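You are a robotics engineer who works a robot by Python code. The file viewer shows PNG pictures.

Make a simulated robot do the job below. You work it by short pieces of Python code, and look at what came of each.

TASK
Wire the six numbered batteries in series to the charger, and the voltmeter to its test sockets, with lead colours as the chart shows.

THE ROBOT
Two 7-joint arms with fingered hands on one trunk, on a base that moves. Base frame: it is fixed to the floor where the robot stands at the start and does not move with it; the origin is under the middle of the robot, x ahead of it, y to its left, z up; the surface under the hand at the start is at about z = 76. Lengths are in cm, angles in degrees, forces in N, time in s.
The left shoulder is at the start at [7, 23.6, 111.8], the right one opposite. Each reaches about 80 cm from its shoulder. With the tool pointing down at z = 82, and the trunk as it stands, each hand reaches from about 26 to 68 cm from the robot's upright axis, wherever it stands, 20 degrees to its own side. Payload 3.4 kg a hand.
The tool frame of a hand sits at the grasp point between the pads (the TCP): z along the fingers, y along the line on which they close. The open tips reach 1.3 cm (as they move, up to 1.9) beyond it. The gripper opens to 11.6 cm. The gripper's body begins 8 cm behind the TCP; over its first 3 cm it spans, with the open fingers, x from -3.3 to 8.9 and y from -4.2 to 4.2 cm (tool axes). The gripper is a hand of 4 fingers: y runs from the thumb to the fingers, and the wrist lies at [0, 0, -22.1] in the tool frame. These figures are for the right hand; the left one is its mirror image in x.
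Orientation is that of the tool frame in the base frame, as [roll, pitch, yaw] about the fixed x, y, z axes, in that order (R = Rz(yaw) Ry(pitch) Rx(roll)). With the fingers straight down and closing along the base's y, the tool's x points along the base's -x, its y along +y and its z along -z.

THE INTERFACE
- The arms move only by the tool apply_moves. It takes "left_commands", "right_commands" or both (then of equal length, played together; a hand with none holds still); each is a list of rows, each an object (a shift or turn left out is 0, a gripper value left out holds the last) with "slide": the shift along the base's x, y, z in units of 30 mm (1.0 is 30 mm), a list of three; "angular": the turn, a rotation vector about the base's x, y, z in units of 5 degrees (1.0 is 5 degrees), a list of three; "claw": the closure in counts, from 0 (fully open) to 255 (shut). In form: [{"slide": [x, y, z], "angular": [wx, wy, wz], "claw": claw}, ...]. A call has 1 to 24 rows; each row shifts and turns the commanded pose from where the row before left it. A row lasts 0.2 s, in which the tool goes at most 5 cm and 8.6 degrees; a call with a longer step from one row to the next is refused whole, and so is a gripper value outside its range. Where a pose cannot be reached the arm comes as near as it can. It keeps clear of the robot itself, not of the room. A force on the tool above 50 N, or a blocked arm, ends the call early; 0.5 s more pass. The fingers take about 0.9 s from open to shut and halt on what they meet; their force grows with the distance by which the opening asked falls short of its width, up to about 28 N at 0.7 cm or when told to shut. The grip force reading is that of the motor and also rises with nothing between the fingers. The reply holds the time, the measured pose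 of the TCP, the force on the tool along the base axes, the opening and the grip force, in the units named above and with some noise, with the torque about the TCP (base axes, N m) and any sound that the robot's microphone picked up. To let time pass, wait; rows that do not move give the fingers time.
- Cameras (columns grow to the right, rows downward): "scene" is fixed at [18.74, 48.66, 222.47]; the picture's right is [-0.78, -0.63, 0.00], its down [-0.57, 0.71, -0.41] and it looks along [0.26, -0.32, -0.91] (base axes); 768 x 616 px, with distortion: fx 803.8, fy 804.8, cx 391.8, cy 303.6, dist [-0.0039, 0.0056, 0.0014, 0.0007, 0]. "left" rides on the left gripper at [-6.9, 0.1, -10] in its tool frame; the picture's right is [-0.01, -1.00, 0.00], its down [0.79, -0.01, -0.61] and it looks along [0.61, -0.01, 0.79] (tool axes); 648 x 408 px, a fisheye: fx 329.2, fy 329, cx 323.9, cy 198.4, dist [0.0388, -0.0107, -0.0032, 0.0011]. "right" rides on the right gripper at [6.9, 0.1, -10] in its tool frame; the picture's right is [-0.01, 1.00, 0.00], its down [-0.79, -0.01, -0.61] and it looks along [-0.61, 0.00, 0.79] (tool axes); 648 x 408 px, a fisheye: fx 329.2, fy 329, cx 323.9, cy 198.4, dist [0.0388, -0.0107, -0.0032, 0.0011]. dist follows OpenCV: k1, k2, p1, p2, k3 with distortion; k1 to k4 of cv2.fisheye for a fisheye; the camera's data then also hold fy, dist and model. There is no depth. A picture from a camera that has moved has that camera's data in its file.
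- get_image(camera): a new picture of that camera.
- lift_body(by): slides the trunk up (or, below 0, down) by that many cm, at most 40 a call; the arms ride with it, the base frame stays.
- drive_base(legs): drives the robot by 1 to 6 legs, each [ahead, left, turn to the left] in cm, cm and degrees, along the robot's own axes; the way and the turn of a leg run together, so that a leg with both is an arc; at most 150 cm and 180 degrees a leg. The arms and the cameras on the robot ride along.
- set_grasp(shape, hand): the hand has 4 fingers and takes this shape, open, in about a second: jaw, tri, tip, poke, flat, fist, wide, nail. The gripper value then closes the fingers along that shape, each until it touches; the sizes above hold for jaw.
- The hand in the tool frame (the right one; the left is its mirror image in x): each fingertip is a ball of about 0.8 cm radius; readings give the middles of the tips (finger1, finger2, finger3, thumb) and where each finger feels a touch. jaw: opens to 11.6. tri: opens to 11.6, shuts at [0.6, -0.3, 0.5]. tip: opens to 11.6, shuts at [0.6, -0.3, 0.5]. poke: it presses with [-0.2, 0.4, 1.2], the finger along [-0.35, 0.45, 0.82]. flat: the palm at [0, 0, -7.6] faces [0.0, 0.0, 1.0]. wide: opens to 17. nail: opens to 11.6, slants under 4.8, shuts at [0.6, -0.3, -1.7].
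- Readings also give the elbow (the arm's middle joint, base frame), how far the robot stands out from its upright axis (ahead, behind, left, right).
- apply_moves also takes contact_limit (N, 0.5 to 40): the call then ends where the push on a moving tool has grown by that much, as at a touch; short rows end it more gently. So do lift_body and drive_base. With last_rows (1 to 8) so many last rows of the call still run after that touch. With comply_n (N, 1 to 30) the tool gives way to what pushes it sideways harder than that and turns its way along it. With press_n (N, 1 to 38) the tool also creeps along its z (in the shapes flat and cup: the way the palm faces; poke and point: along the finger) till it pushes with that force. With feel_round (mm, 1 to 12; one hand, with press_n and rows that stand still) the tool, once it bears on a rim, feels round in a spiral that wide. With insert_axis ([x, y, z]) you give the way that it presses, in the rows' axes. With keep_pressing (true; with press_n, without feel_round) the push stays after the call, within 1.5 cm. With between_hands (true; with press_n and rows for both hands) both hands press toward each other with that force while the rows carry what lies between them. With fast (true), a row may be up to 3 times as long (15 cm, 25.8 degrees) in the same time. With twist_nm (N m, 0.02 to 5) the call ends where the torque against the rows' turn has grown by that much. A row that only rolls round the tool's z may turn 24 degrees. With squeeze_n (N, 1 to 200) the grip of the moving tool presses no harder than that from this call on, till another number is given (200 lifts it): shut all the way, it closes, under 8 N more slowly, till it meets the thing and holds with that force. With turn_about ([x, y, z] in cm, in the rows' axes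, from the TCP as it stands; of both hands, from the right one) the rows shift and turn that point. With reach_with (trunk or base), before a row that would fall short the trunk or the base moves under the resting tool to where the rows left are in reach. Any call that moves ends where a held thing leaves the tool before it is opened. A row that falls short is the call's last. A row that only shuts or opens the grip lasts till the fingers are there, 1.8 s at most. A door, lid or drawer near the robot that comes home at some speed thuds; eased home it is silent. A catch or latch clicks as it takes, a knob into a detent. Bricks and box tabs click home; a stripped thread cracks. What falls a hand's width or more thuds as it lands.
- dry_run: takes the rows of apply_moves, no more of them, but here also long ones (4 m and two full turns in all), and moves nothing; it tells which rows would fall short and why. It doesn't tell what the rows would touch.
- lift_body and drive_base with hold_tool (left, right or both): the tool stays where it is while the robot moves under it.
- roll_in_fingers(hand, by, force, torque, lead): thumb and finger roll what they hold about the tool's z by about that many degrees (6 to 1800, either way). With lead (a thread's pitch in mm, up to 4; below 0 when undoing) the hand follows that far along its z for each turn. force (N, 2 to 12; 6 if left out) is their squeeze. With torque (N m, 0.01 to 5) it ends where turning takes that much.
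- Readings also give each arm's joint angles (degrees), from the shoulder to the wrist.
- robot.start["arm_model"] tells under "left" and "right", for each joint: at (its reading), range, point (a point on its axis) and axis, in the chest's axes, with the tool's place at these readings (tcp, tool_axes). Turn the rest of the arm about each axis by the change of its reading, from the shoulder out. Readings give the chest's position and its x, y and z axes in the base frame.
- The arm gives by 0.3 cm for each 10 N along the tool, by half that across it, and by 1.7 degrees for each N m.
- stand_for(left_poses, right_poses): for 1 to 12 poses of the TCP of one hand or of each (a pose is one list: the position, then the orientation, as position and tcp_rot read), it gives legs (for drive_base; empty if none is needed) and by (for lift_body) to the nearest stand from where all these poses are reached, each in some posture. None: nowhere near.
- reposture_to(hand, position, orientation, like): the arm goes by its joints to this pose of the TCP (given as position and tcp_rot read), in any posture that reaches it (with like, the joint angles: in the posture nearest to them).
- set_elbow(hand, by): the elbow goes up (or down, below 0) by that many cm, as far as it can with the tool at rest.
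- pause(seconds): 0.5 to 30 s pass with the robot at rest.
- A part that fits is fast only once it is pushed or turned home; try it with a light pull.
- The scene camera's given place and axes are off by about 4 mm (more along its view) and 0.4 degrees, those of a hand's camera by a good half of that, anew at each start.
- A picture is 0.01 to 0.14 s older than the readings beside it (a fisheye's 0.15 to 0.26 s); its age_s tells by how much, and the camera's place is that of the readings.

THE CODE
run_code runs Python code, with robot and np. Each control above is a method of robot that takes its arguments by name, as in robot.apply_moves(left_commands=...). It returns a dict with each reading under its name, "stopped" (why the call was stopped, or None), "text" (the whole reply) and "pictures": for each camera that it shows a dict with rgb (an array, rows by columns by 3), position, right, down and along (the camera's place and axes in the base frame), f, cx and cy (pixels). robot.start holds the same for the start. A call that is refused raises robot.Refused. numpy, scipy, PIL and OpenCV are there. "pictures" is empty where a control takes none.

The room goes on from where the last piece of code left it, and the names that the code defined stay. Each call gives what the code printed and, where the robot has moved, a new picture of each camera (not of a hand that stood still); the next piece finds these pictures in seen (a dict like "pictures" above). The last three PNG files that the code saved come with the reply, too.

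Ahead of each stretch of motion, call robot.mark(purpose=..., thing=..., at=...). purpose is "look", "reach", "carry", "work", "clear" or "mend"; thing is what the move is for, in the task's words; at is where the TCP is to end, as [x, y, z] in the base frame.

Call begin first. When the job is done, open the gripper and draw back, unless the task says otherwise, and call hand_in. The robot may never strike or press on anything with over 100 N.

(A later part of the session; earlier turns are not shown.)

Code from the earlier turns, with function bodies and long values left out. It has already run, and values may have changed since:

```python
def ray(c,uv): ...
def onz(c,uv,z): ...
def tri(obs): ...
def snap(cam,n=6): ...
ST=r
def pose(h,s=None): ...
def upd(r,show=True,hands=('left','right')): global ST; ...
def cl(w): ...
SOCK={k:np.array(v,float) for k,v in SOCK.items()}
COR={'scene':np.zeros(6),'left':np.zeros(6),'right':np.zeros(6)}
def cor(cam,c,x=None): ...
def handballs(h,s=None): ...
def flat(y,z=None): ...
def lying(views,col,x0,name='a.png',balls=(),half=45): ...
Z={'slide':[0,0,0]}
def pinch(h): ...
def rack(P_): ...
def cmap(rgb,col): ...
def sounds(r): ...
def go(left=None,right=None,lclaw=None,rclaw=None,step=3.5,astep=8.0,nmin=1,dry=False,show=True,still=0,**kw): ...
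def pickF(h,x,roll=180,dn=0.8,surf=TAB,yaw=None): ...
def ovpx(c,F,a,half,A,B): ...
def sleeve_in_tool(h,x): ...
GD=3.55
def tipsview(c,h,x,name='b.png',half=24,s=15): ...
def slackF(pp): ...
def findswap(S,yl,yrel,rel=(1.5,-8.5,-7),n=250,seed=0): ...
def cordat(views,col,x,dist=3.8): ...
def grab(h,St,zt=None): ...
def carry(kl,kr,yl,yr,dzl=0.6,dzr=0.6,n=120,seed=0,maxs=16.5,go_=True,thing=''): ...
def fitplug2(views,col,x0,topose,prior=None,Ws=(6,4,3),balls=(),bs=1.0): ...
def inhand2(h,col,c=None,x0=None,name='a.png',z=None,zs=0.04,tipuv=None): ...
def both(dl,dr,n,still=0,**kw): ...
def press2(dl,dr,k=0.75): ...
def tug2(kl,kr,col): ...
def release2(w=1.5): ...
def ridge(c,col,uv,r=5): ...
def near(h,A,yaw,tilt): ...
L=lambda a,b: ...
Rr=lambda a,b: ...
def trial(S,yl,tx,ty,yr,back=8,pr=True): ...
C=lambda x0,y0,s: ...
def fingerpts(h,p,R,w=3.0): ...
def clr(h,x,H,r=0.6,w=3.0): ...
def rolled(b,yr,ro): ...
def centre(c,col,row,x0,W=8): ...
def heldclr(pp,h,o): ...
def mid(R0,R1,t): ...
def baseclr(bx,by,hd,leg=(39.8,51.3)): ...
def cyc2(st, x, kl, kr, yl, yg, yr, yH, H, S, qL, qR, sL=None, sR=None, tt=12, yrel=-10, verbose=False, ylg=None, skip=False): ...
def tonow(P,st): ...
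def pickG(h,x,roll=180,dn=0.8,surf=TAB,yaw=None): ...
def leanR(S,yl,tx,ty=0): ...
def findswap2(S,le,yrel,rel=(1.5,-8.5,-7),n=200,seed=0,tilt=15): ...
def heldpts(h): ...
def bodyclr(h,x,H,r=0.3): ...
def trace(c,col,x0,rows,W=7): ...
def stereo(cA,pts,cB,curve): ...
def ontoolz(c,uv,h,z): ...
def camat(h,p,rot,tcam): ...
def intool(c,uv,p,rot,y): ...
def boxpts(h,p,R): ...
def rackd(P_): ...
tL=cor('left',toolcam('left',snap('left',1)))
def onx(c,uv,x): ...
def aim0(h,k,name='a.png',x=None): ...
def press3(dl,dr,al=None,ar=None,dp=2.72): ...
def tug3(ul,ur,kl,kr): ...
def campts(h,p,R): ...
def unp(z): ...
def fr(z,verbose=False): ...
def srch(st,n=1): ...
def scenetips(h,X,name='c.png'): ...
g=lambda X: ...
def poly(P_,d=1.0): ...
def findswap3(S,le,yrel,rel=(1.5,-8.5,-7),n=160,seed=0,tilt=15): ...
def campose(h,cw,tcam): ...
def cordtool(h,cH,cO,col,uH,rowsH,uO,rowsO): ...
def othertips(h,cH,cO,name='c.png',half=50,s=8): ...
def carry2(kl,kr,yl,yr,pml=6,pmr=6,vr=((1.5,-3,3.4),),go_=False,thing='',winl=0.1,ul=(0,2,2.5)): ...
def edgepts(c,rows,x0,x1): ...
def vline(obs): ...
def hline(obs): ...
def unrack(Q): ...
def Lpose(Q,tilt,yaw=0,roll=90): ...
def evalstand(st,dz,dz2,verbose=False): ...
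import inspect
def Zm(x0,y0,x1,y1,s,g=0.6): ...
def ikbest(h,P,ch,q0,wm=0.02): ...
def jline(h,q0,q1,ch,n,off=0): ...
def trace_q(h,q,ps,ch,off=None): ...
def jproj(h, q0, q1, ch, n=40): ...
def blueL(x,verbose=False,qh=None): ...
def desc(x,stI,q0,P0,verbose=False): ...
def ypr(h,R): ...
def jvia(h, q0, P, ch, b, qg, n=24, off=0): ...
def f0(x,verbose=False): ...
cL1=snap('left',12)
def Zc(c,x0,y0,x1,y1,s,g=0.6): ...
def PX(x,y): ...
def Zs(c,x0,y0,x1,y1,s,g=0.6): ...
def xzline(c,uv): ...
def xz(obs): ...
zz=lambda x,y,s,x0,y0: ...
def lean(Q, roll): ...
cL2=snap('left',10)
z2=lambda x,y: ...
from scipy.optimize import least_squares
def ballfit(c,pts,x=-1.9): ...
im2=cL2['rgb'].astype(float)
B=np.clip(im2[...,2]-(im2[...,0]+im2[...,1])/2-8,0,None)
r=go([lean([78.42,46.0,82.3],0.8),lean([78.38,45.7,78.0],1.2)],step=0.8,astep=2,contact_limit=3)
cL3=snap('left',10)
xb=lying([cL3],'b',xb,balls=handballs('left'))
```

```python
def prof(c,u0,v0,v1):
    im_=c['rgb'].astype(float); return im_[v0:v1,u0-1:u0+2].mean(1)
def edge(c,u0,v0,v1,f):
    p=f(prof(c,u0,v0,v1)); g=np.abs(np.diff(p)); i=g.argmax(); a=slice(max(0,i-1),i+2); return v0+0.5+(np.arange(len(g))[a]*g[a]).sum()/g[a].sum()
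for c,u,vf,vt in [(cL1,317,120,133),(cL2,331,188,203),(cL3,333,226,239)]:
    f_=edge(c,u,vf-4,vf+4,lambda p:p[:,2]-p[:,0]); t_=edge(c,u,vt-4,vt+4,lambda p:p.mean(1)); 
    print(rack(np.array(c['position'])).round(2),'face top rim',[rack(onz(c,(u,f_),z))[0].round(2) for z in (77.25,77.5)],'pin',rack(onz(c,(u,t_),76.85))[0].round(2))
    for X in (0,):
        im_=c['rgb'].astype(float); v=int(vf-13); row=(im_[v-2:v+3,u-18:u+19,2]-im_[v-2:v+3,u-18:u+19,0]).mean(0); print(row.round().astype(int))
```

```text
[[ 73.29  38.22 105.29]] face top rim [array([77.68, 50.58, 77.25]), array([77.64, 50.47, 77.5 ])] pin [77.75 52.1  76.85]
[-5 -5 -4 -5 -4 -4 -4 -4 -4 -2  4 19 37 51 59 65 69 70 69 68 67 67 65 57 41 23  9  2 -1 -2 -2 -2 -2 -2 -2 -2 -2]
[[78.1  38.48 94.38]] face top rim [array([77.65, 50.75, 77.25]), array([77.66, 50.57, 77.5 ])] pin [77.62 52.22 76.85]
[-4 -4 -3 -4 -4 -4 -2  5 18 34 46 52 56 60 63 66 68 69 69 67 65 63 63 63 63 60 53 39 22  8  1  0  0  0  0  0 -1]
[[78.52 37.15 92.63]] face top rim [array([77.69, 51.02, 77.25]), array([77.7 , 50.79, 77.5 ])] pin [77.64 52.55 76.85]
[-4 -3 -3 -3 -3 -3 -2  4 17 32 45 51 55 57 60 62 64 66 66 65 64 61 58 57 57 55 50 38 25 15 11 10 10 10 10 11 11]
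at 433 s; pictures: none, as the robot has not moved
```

```python
cL3b=snap('left',10); print(np.array(cL3b['position'])-cL3['position'],cL3b['spread'],np.array(cL3b['along'])-cL3['along'])
for c,a,b,e in [(cL2,(1189.5,175.5),(1180.5,493.5),(650,489)),(cL3,(1251.5,314.5),(1195.5,573),(650,552))]:
    print('T+',rack(onz(c,z2(*a),86))[0].round(2),'V-',rack(onz(c,z2(*b),84))[0].round(2),'edge',rack(onz(c,z2(*e),76.05))[0].round(2))
for c,v in [(cL1,169),(cL2,244),(cL3,276)]:
    t_=edge(c,312,v-4,v+4,lambda p:p.mean(1)) if c is cL1 else edge(c,300,v-4,v+4,lambda p:p.mean(1)); print(t_,rack(onz(c,(312 if c is cL1 else 300,t_),76.05))[0].round(2))
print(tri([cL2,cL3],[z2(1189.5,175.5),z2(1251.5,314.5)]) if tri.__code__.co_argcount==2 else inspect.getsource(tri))
```

```text
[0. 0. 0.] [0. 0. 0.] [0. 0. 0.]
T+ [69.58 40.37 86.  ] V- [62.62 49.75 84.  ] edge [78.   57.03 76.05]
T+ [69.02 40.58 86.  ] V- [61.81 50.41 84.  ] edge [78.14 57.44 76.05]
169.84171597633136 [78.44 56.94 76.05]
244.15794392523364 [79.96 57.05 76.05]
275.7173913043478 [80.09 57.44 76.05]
at 433 s; pictures: none, as the robot has not moved
```

```python
r=go([lean([78.5,45.95,82.0],1.0),lean([78.42,45.9,81.0],1.2),lean([78.36,45.8,77.1],1.3)],lclaw=cl(1.0),step=0.6,astep=2,contact_limit=3,still=2)
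def tipsrack(): return rack(np.array([pose('left')[0]+pose('left')[1]@t for t in np.array(ST['left_fingertips'])])).round(2)
print(tipsrack(),sounds(r),r.get('left_touch')); cL4=snap('left',10); Zc(cL4,164,0,484,300,4,0.5).save('b.png')
```

```text
t 435.8 stopped: None
  left p [81.7, 37.15, 77.46] rot [-178.7, -0.2, 85.2] F [-0.5, 0.7, 1.0] T [0.02, 0.03, -0.02] w 1.03 gf 0.1
     q [78.0, 50.8, -110.3, 70.9, -87.0, 60.7, -145.0] elb [59.85, 51.66, 115.02] tips [[-1.99, 1.28, 0.48], [1.96, 1.32, 0.48], [1.93, -1.31, 0.5], [-1.89, -1.28, 0.42]]
    left_mean force: [0.43, 0.46, 0.41]
    right_mean force: [-0.04, 0.0, 0.2]
    left joints allow a turn about the tool's z of: [20.0, -320.0]
    stands out: [56.9, 26.3, 50.0, 44.6]
    chest position: [21.75, 19.6, 119.95]
[[79.63 41.76 76.94]
 [79.68 45.71 76.96]
 [77.05 45.68 77.  ]
 [77.07 41.86 77.06]] [] None
at 436 s; pictures: scene, right, left, b.png
```

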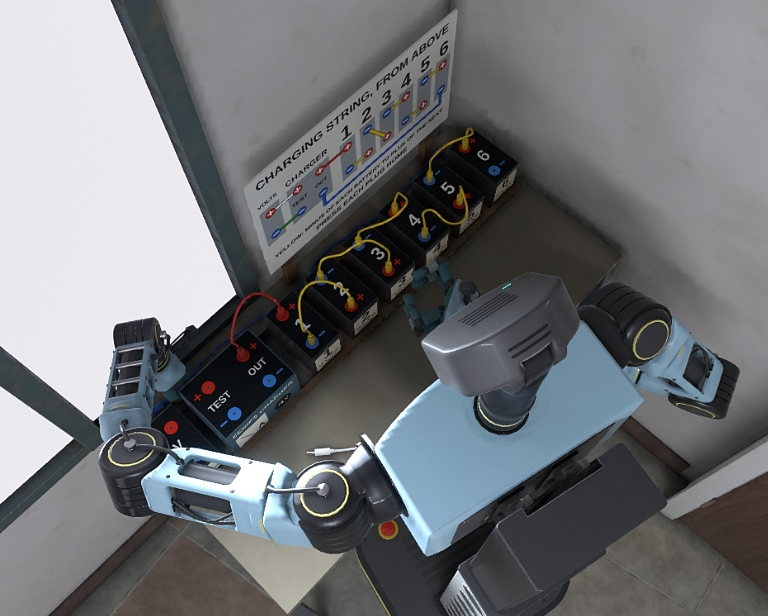

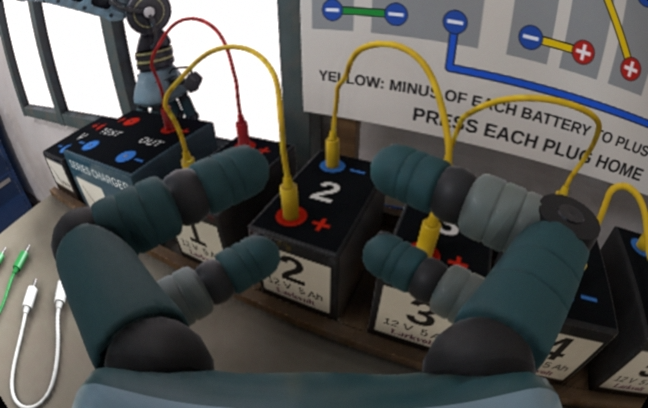

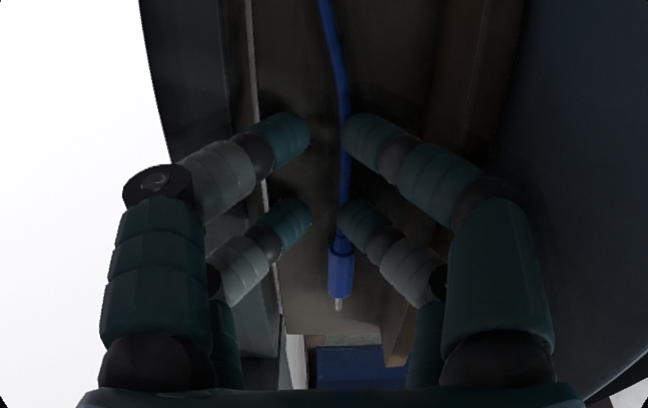

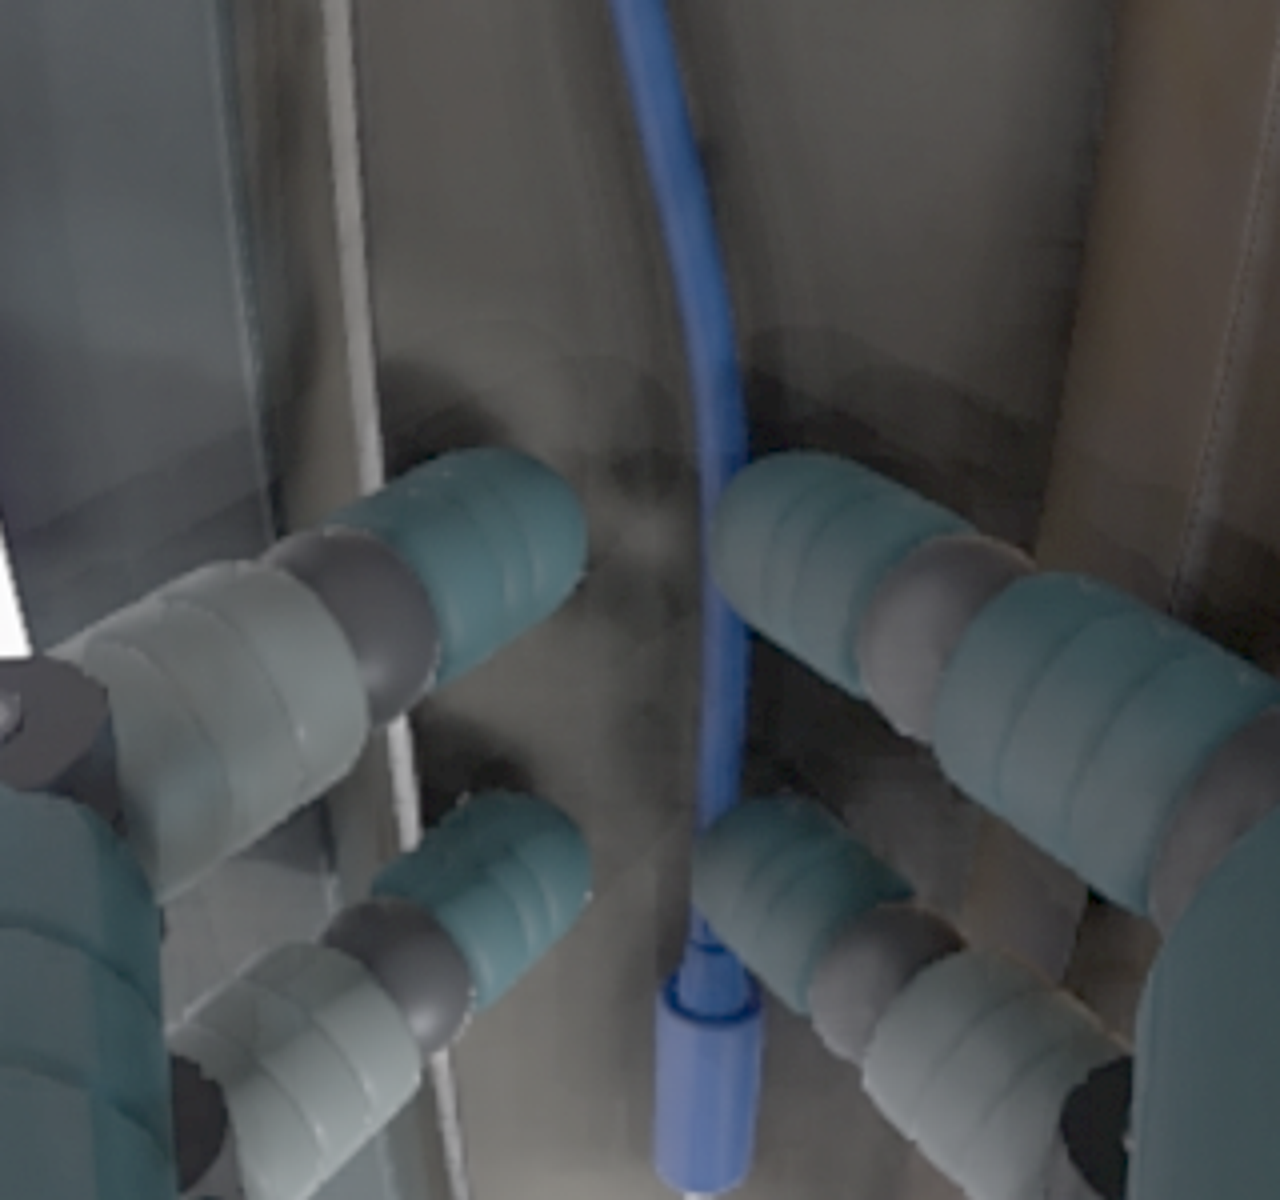

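```python
def rrow(d,w=(0,0,0),claw=None):
    o={'slide':[float(v) for v in unrack(d)/3],'angular':[float(v) for v in unrack(w)/5]}
    if claw is not None: o['claw']=claw
    return o
robot.mark(purpose='work',thing='blue lead: ease it away from the charger',at=[float(v) for v in lean([78.35,47.2,77.4],1)[0]])
rows=[rrow([0.12,0,-0.07],[0,-0.4,0]),rrow([0.2,0,0],[0,-0.4,0]),rrow([0.2,0,0],[0,-0.4,0]),Z,Z,rrow([0,0,0.3]),rrow([-0.25,0.3,0.2],[0,0.5,0]),rrow([-0.25,0.6,0],[0,0.5,0]),rrow([0,0.55,0]),Z,Z]
r=upd(robot.apply_moves(left_commands=rows,contact_limit=6),hands=('left',))
print(tipsrack(),sounds(r),r.get('left_touch')); cL5=snap('left',10); Zc(cL5,164,0,484,300,4,0.5).save('b.png'); xb5=lying([cL5],'b',[xb[0]+0.3,xb[1]-0.3,85],balls=handballs('left')); print(rack(flat(xb5)[0]))
```

```text
t 438.4 stopped: None
  left p [81.98, 38.46, 77.95] rot [-179.0, -0.2, 85.2] F [0.1, -0.4, -0.7] T [0.0, -0.01, 0.02] w 1.04 gf 0.1
     q [78.4, 52.9, -110.1, 71.7, -87.2, 60.8, -146.3] elb [59.81, 52.75, 115.19] tips [[-1.99, 1.28, 0.48], [1.96, 1.32, 0.48], [1.93, -1.31, 0.5], [-1.89, -1.28, 0.42]]
    left_mean force: [0.01, -0.04, -0.18]
    right_mean force: [-0.17, 0.21, 0.02]
    left joints allow a turn about the tool's z of: [20.0, -320.0]
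    stands out: [56.5, 26.3, 50.7, 44.6]
    chest position: [21.77, 19.6, 119.95]
[[79.81 43.09 77.44]
 [79.85 47.04 77.45]
 [77.22 47.01 77.48]
 [77.25 43.19 77.55]] [] None
plug face [81.43 44.85 76.65] heading 89.5 n [31] rms 0.53
[[77.47 51.4  76.65]]
at 438 s; pictures: scene, left, b.png, a.png
```

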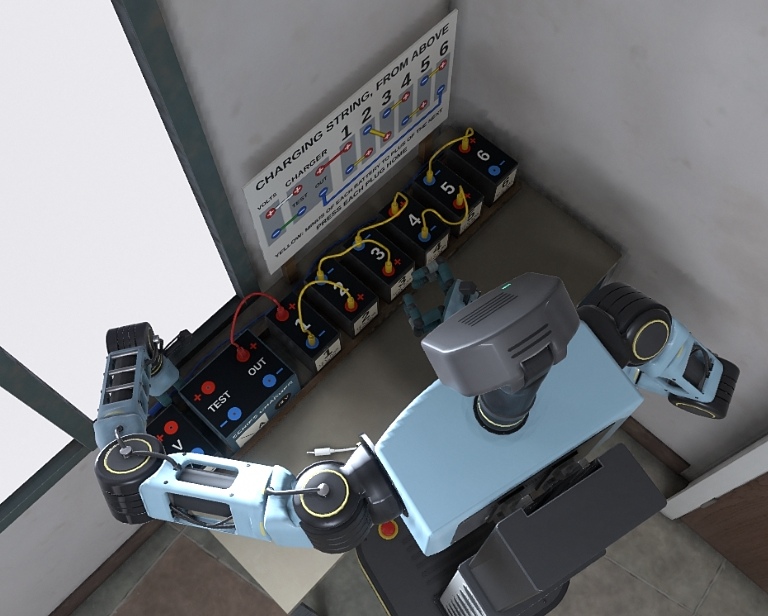

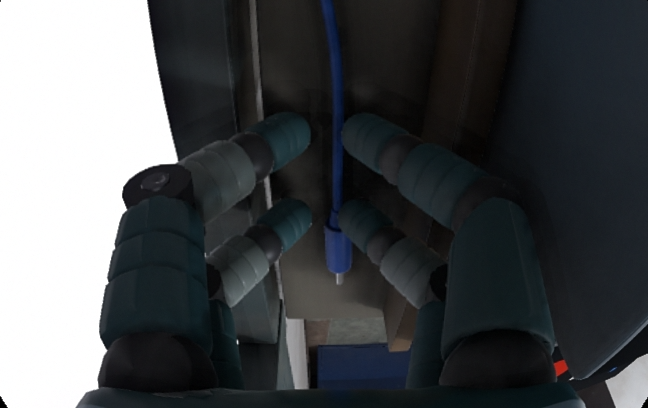

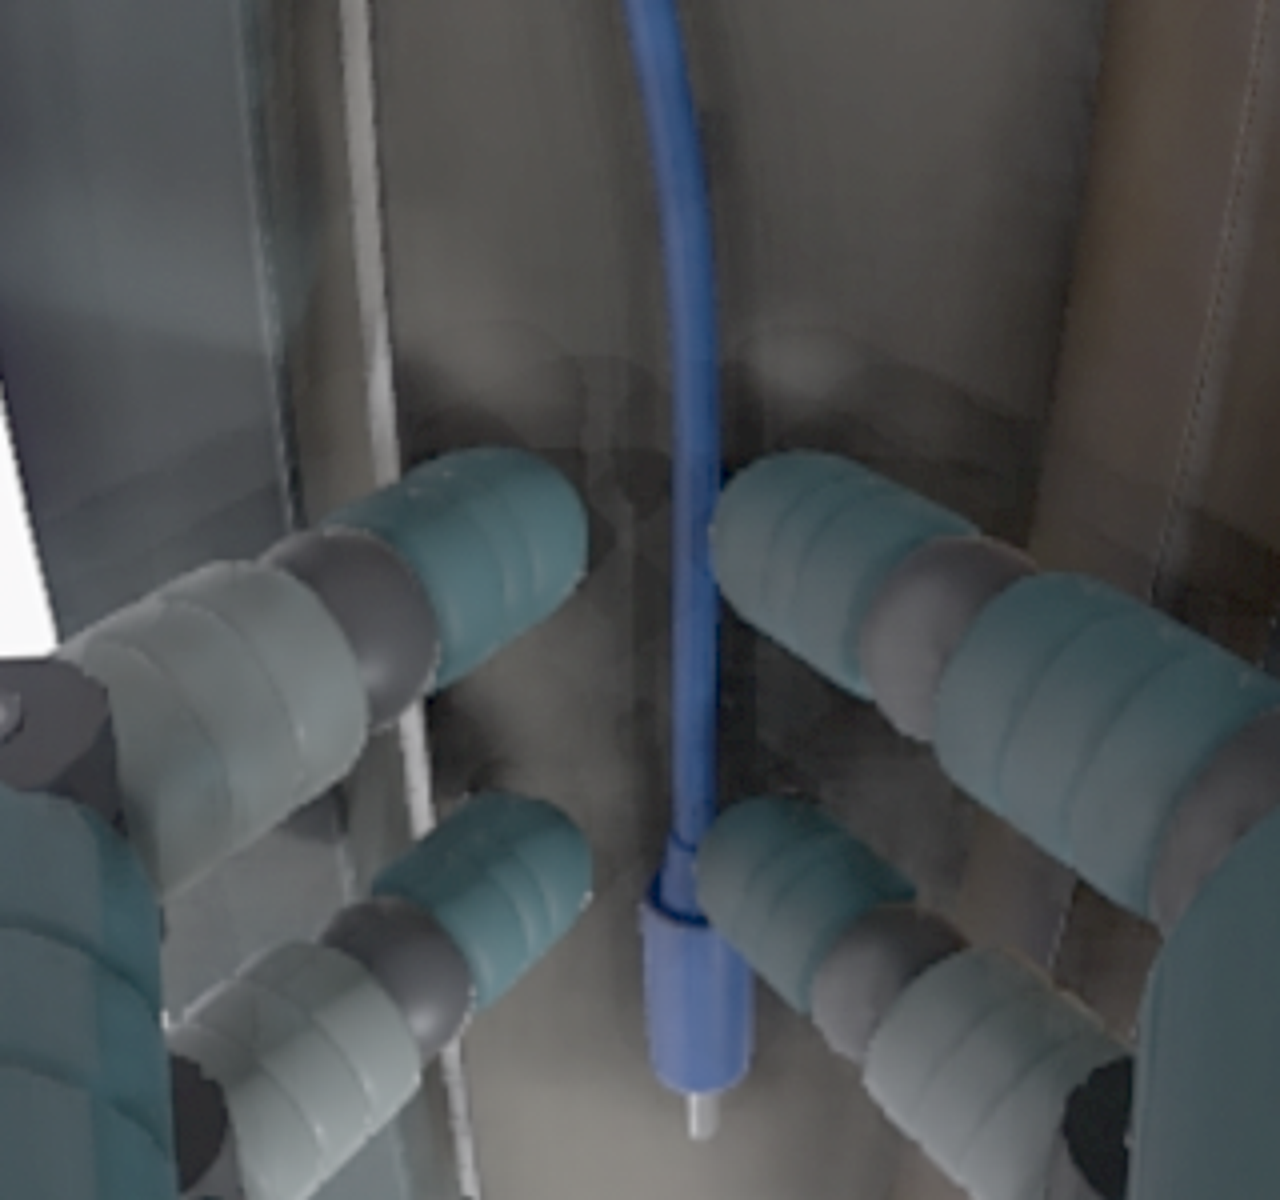

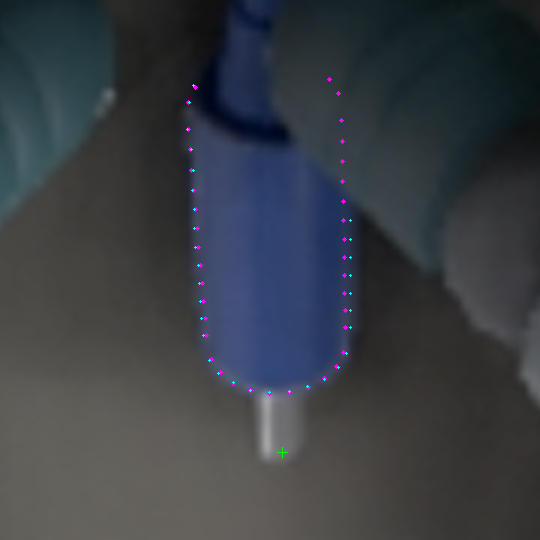

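```python
for c,v,uu in [(cL4,335,330),(cL5,318,330)]:
    t_=edge(c,uu,v-5,v+5,lambda p:p.mean(1)); print('table edge',t_,rack(onz(c,(uu,t_),76.05))[0].round(2),'cam',rack(np.array(c['position']))[0].round(2))
z4=lambda x,y:zz(x,y,4,164,0)
for c,pts in [(cL4,[('pin',(338.3,309.5),76.85),('face',z4(704,1190),77.25),('shoulder',z4(710,1020),77.25),('sleeve end',z4(712,947),76.97),('cord',z4(722,700),76.35),('cord',z4(720,400),76.3)]),(cL5,[('pin',z4(702,1138),76.85),('face',z4(701,1091),77.25),('shoulder',z4(697,922),77.25),('sleeve end',z4(692,849),76.97),('cord',z4(694,700),76.35),('cord',z4(695,400),76.3)])]:
    print([(n_,rack(onz(c,uv,z))[0].round(2)[:2].tolist()) for n_,uv,z in pts])
Zc(cL5,300,190,380,300,12,0.5).save('a.png'); Zc(cL4,300,210,380,320,12,0.5).save('b.png')
```

```text
table edge 335.28688524590166 [77.77 57.82 76.05] cam [78.65 36.92 87.48]
table edge 317.5 [77.77 57.6  76.05] cam [78.53 38.34 87.98]
[('pin', [77.42, 53.24]), ('face', [77.45, 51.42]), ('shoulder', [77.52, 48.06]), ('sleeve end', [77.52, 47.16]), ('cord', [77.5, 44.28]), ('cord', [77.65, 41.09])]
[('pin', [77.39, 52.84]), ('face', [77.49, 51.34]), ('shoulder', [77.65, 48.39]), ('sleeve end', [77.72, 47.56]), ('cord', [77.71, 46.02]), ('cord', [77.8, 42.69])]
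at 438 s; pictures: a.png, b.png
```

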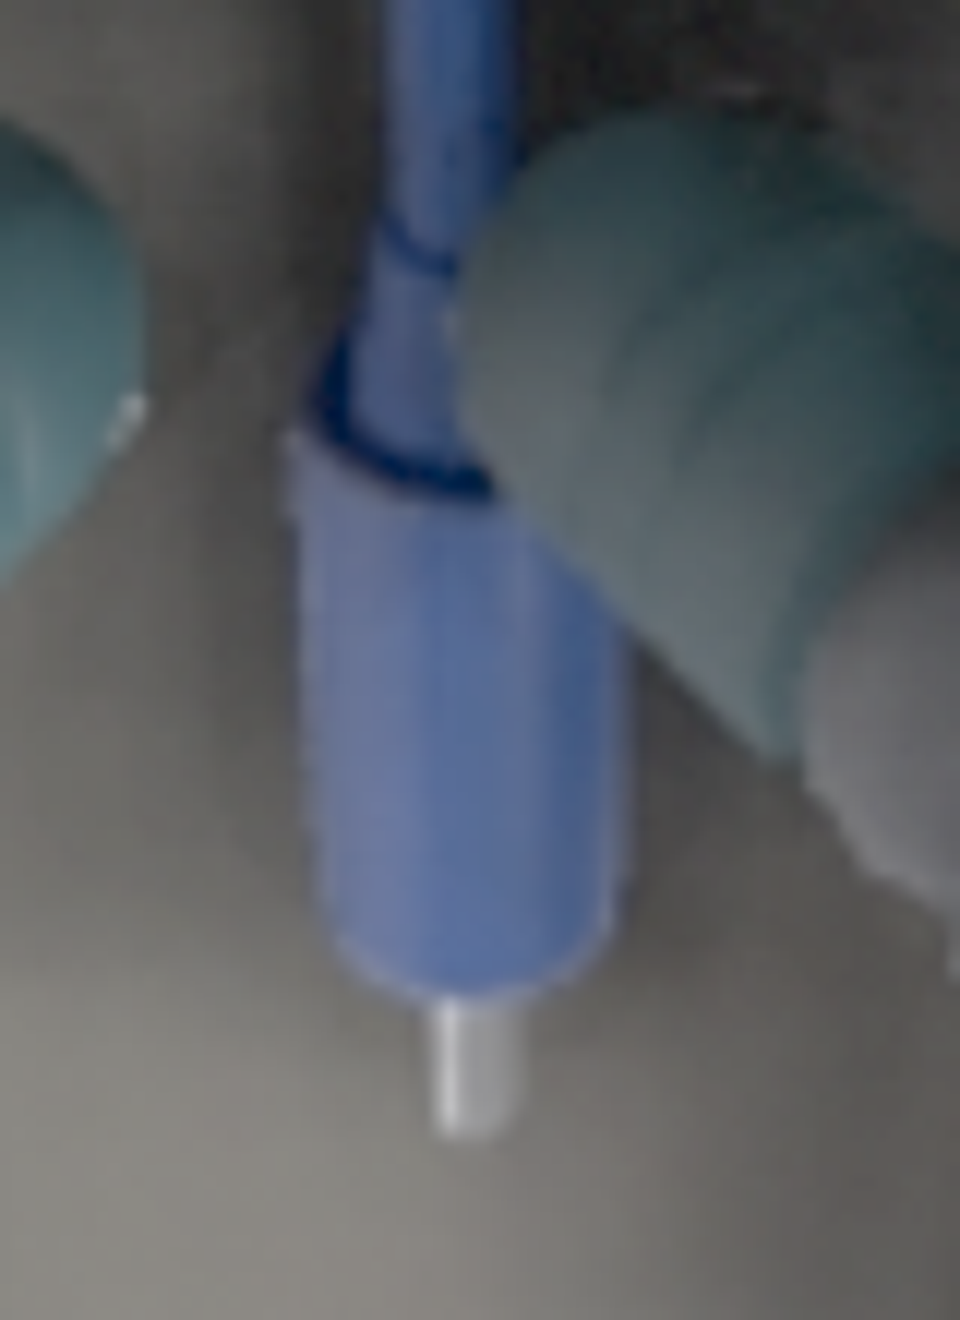

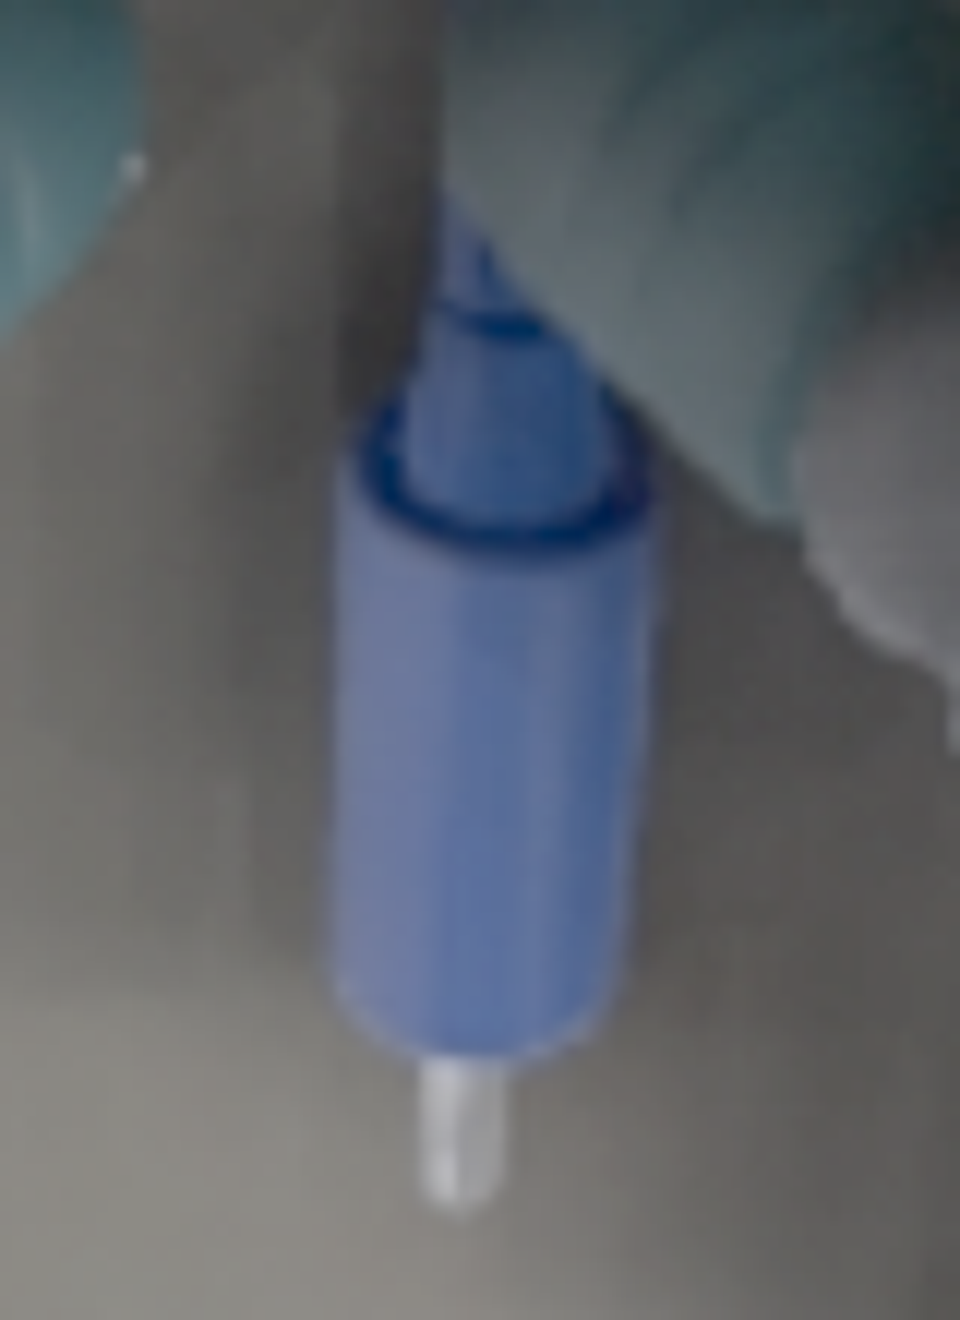

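```python
print(COR)
K1,K2,K3,K4,K5=[cor('left',c) for c in (cL1,cL2,cL3,cL4,cL5)]
for k,uv,z in [('T+',(433,25),86),('T-',(545,46),86),('V-',(499,162),84)]: print(k,rack(onz(K1,uv,z)).round(2),rack(SOCK[k]).round(2))
for c,a,b in [(K2,(1189.5,175.5),(1180.5,493.5)),(K3,(1251.5,314.5),(1195.5,573))]:
    print('T+',rack(onz(c,z2(*a),86))[0].round(2),'V-',rack(onz(c,z2(*b),84))[0].round(2))
for c,uv in [(K1,(312,169.84)),(K2,(300,244.16)),(K3,(300,275.7)),(K4,(330,335.3)),(K5,(330,317.5))]: print('edge',rack(onz(c,uv,76.05))[0].round(2))
for c,x0 in [(K1,xb),(K2,xb),(K3,xb),(K4,xb),(K5,xb5)]:
    x_=lying([c],'b',[81.6,44.2,86],balls=handballs('left') if c is K5 else ()); print(rack(flat(x_)[0]))
xb5=x_
for c,pts in [(K4,[('pin',(338.3,309.5),76.85),('face',z4(704,1190),77.25),('shoulder',z4(710,1020),77.25),('sleeve end',z4(712,947),76.97),('cord',z4(722,700),76.35),('cord',z4(720,400),76.3)]),(K5,[('pin',z4(702,1138),76.85),('face',z4(701,1091),77.25),('shoulder',z4(697,922),77.25),('sleeve end',z4(692,849),76.97),('cord',z4(694,700),76.35),('cord',z4(695,400),76.3)])]:
    print([(n_,rack(onz(c,uv,z))[0].round(2)[:2].tolist()) for n_,uv,z in pts])
```

```text
{'scene': array([ 0.13, -0.05, -0.63,  0.25,  0.2 ,  0.01]), 'left': array([ 0.05, -0.13,  0.42,  0.08, -0.07,  0.2 ]), 'right': array([ 0.11, -0.12, -0.07, -0.22, -0.15,  0.04])}
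T+ [[69.9  40.37 86.  ]] [[69.67 40.37 86.01]]
T- [[63.   40.36 86.  ]] [[62.66 40.34 86.01]]
V- [[62.99 49.54 84.  ]] [[62.64 49.66 84.  ]]
T+ [69.97 40.41 86.  ] V- [63.17 49.41 84.  ]
T+ [69.57 40.49 86.  ] V- [62.53 49.88 84.  ]
edge [78.34 56.88 76.05]
edge [79.83 56.83 76.05]
edge [79.95 57.14 76.05]
edge [77.69 57.28 76.05]
edge [77.69 57.14 76.05]
plug face [81.62 44.08 76.65] heading 84.8 n [38] rms 0.21
[[77.72 50.65 76.65]]
plug face [81.5  44.09 76.65] heading 85.6 n [38] rms 0.28
[[77.6  50.64 76.65]]
plug face [81.54 44.32 76.65] heading 84.7 n [38] rms 0.35
[[77.62 50.88 76.65]]
plug face [81.34 44.58 76.65] heading 85.8 n [38] rms 0.52
[[77.4  51.13 76.65]]
plug face [81.36 44.53 76.65] heading 89.2 n [28] rms 0.27
[[77.42 51.07 76.65]]
[('pin', [77.37, 52.8]), ('face', [77.4, 51.02]), ('shoulder', [77.49, 47.78]), ('sleeve end', [77.49, 46.93]), ('cord', [77.48, 44.17]), ('cord', [77.63, 41.1])]
[('pin', [77.34, 52.49]), ('face', [77.44, 51.02]), ('shoulder', [77.6, 48.17]), ('sleeve end', [77.67, 47.38]), ('cord', [77.67, 45.92]), ('cord', [77.76, 42.7])]
at 438 s; pictures: a.png
```

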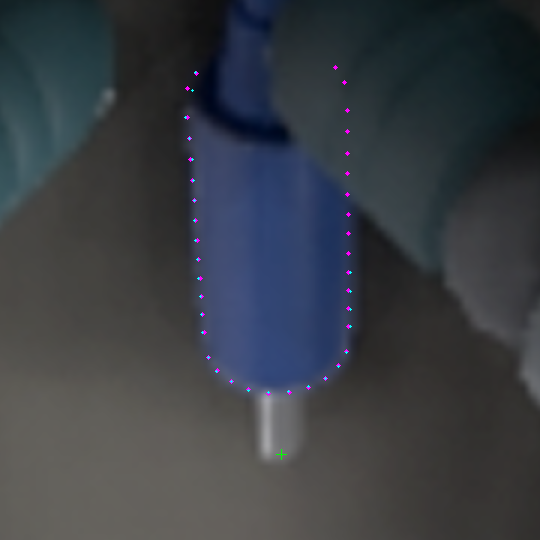

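```python
def tz(uv,z): return onz(tL,uv,z).round(2)
print('tip inner edges',[tz(z4(*q),0.47) for q in [(586,528),(712,528),(591,865),(697,865)]])
for nm,uvs,h in [('4',[z4(712,947),z4(710,1020),z4(722,700),z4(725,600)],77.47),('5',[z4(692,849),z4(697,922),z4(694,700),z4(695,600)],77.97)]:
    print(nm,[tz(uv,h-z) for uv,z in zip(uvs,[76.97,77.25,76.35,76.3])])
for i in range(3):
    r_=robot.get_image(camera='left'); print(r_.get('left_position'),r_.get('left_tcp_rot'),np.array(r_['pictures']['left']['position']),r_['pictures']['left'].get('age_s'))
```

```text
tip inner edges [array([-1.88,  0.46,  0.47]), array([-1.9 , -0.6 ,  0.47]), array([1.83, 0.44, 0.47]), array([ 1.82, -0.62,  0.47])]
4 [array([ 2.99, -0.83,  0.5 ]), array([ 3.83, -0.84,  0.22]), array([ 0.26, -0.82,  1.12]), array([-0.82, -0.8 ,  1.17])]
5 [array([ 2.05, -0.59,  1.  ]), array([ 2.83, -0.67,  0.72]), array([ 0.6 , -0.58,  1.62]), array([-0.54, -0.55,  1.67])]
None None [81.42 31.75 87.98] 0.217
None None [81.42 31.75 87.98] 0.217
None None [81.42 31.75 87.98] 0.217
at 438 s; pictures: none, as the robot has not moved
```

```python
robot.mark(purpose='reach',thing='blue lead: sleeve of its near plug',at=[float(v) for v in lean([78.4,47.2,76.85],1)[0]])
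rows=[rrow([-0.1,-0.45,0],[0,0.5,0]),rrow([-0.02,-0.25,-0.15]),rrow([0,0,-0.35]),Z,rrow([0.15,0.05,0],[0,-0.5,0]),rrow([0.17,0.1,0],[0,-0.4,0]),Z,rrow([-0.12,0.25,0]),rrow([0,0.3,0]),Z,Z,Z]
r=upd(robot.apply_moves(left_commands=rows,contact_limit=5),hands=('left',))
print(tipsrack(),sounds(r),r.get('left_touch')); cL6=snap('left',10); Zc(cL6,164,0,484,300,4,0.5).save('b.png'); Zc(cL6,290,180,370,290,12,0.5).save('a.png')
```

```text
t 441.0 stopped: None
  left p [82.03, 38.73, 77.61] rot [-179.1, -0.2, 85.2] F [0.7, 0.3, -0.8] T [-0.02, -0.02, -0.02] w 1.03 gf 0.0
     q [77.7, 52.6, -109.8, 70.7, -87.0, 60.4, -146.9] elb [59.53, 52.51, 114.91] tips [[-1.99, 1.28, 0.48], [1.96, 1.32, 0.48], [1.93, -1.31, 0.5], [-1.89, -1.28, 0.42]]
    left_mean force: [0.14, -0.18, 0.08]
    right_mean force: [0.22, 0.16, -0.36]
    left joints allow a turn about the tool's z of: [20.0, -320.0]
    stands out: [56.6, 26.3, 50.6, 44.6]
    chest position: [21.76, 19.6, 119.95]
[[79.83 43.36 77.1 ]
 [79.88 47.31 77.12]
 [77.25 47.28 77.14]
 [77.28 43.46 77.2 ]] [] None
at 441 s; pictures: scene, left, b.png, a.png
```

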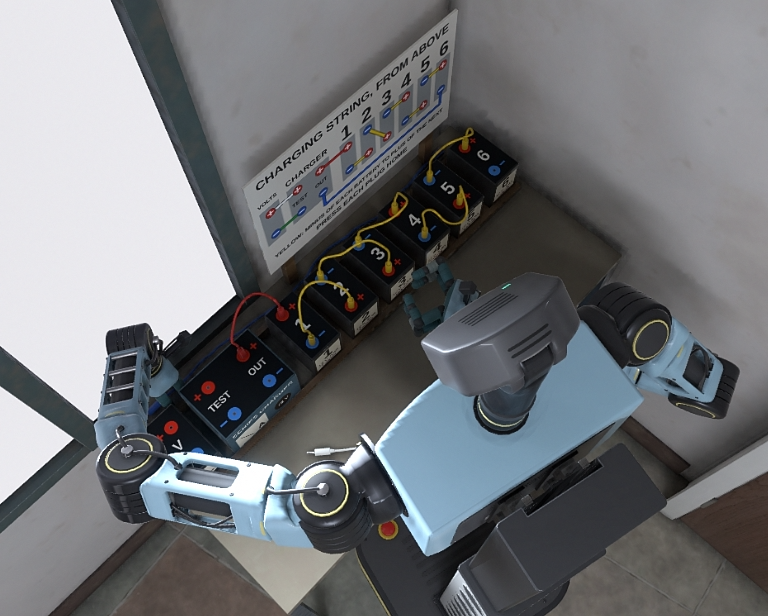

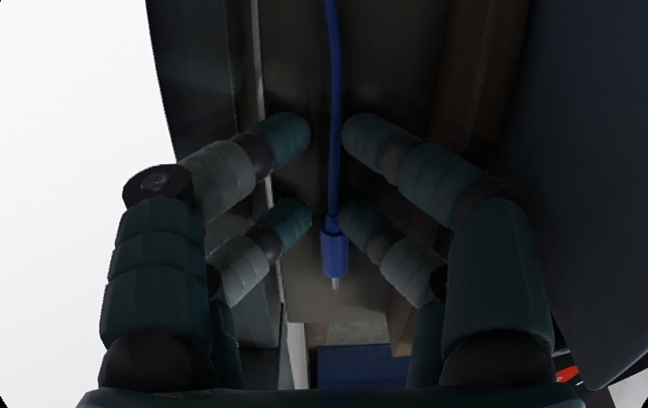

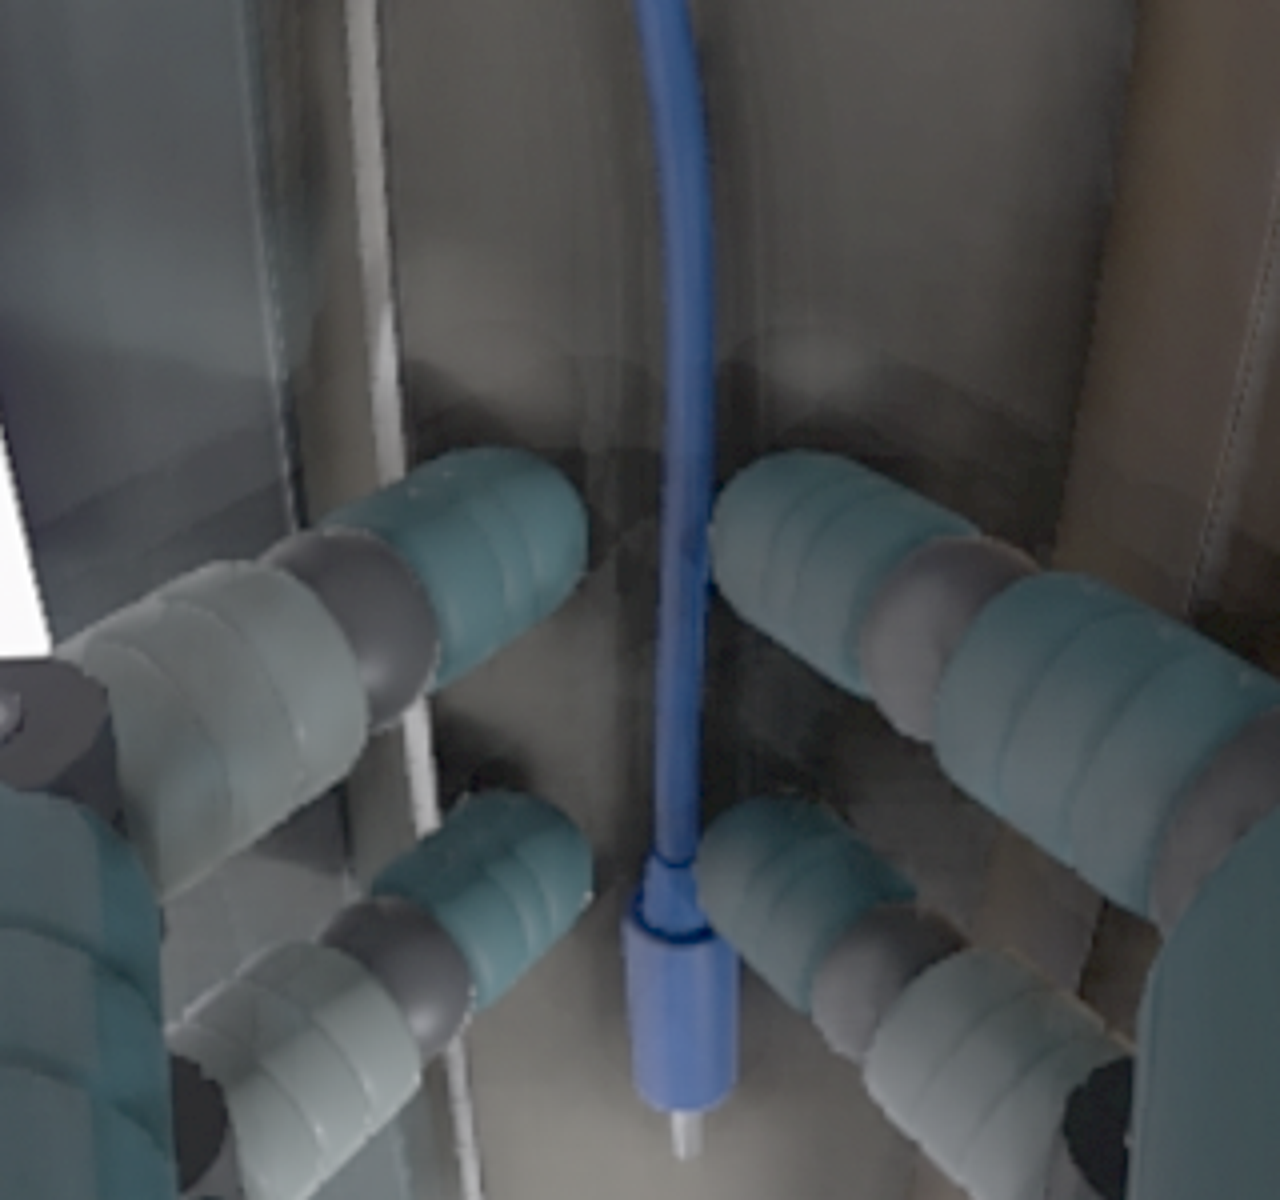

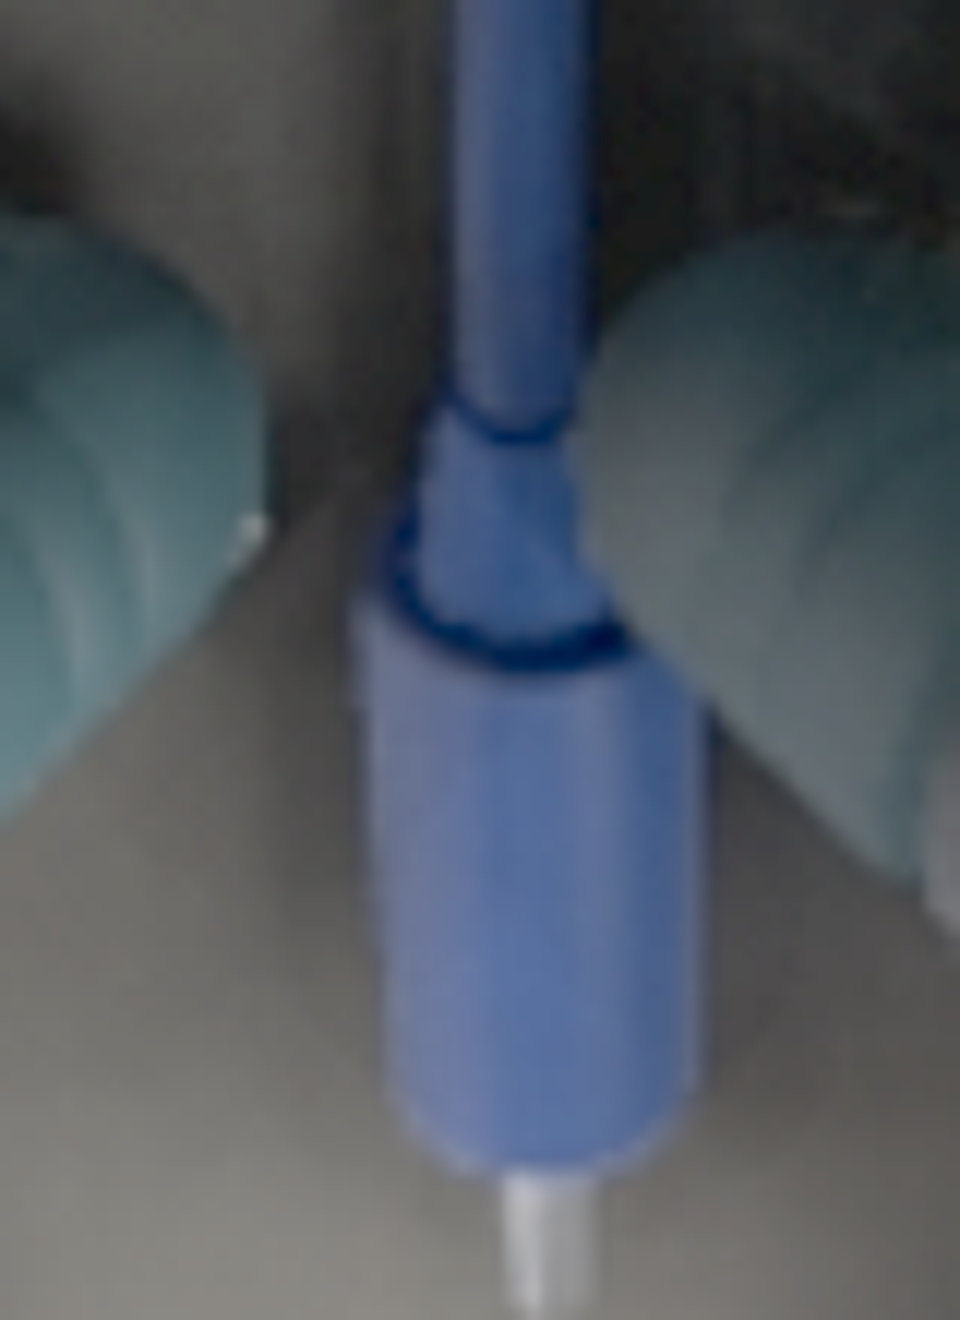

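```python
r=upd(robot.apply_moves(left_commands=[rrow([-0.05,0,-0.1])]+[Z]*4,press_n=5),hands=('left',))
print(tipsrack(),sounds(r),r.get('left_touch')); cL7=snap('left',10); Zc(cL7,290,100,370,290,8,0.5).save('a.png')
```

```text
t 442.7 stopped: None
  left p [82.02, 38.64, 77.42] rot [-179.3, -0.1, 85.3] F [0.5, 1.2, 4.7] T [-0.05, -0.04, 0.03] w 1.05 gf 0.1
     q [77.4, 52.5, -109.7, 70.4, -87.1, 60.1, -147.0] elb [59.79, 52.56, 114.95] tips [[-1.93, 1.3, 0.38], [1.83, 1.32, 0.34], [1.93, -1.31, 0.5], [-1.89, -1.28, 0.42]]
    left_mean force: [0.5, 0.92, 4.9]
    left_touch: [[-1.95, 1.34, 1.43], [1.72, 1.37, 1.36], [1.83, -1.0, 1.03], -]
    right_mean force: [0.08, 0.17, 0.18]
    left joints allow a turn about the tool's z of: [20.0, -320.0]
    stands out: [56.6, 26.3, 50.5, 44.7]
    chest position: [21.85, 19.6, 119.91]
[[79.86 43.33 77.02]
 [79.88 47.09 77.07]
 [77.25 47.19 76.94]
 [77.28 43.37 77.01]] [] [[-1.95, 1.34, 1.43], [1.72, 1.37, 1.36], [1.83, -1.0, 1.03], None]
at 443 s; pictures: scene, right, a.png
```

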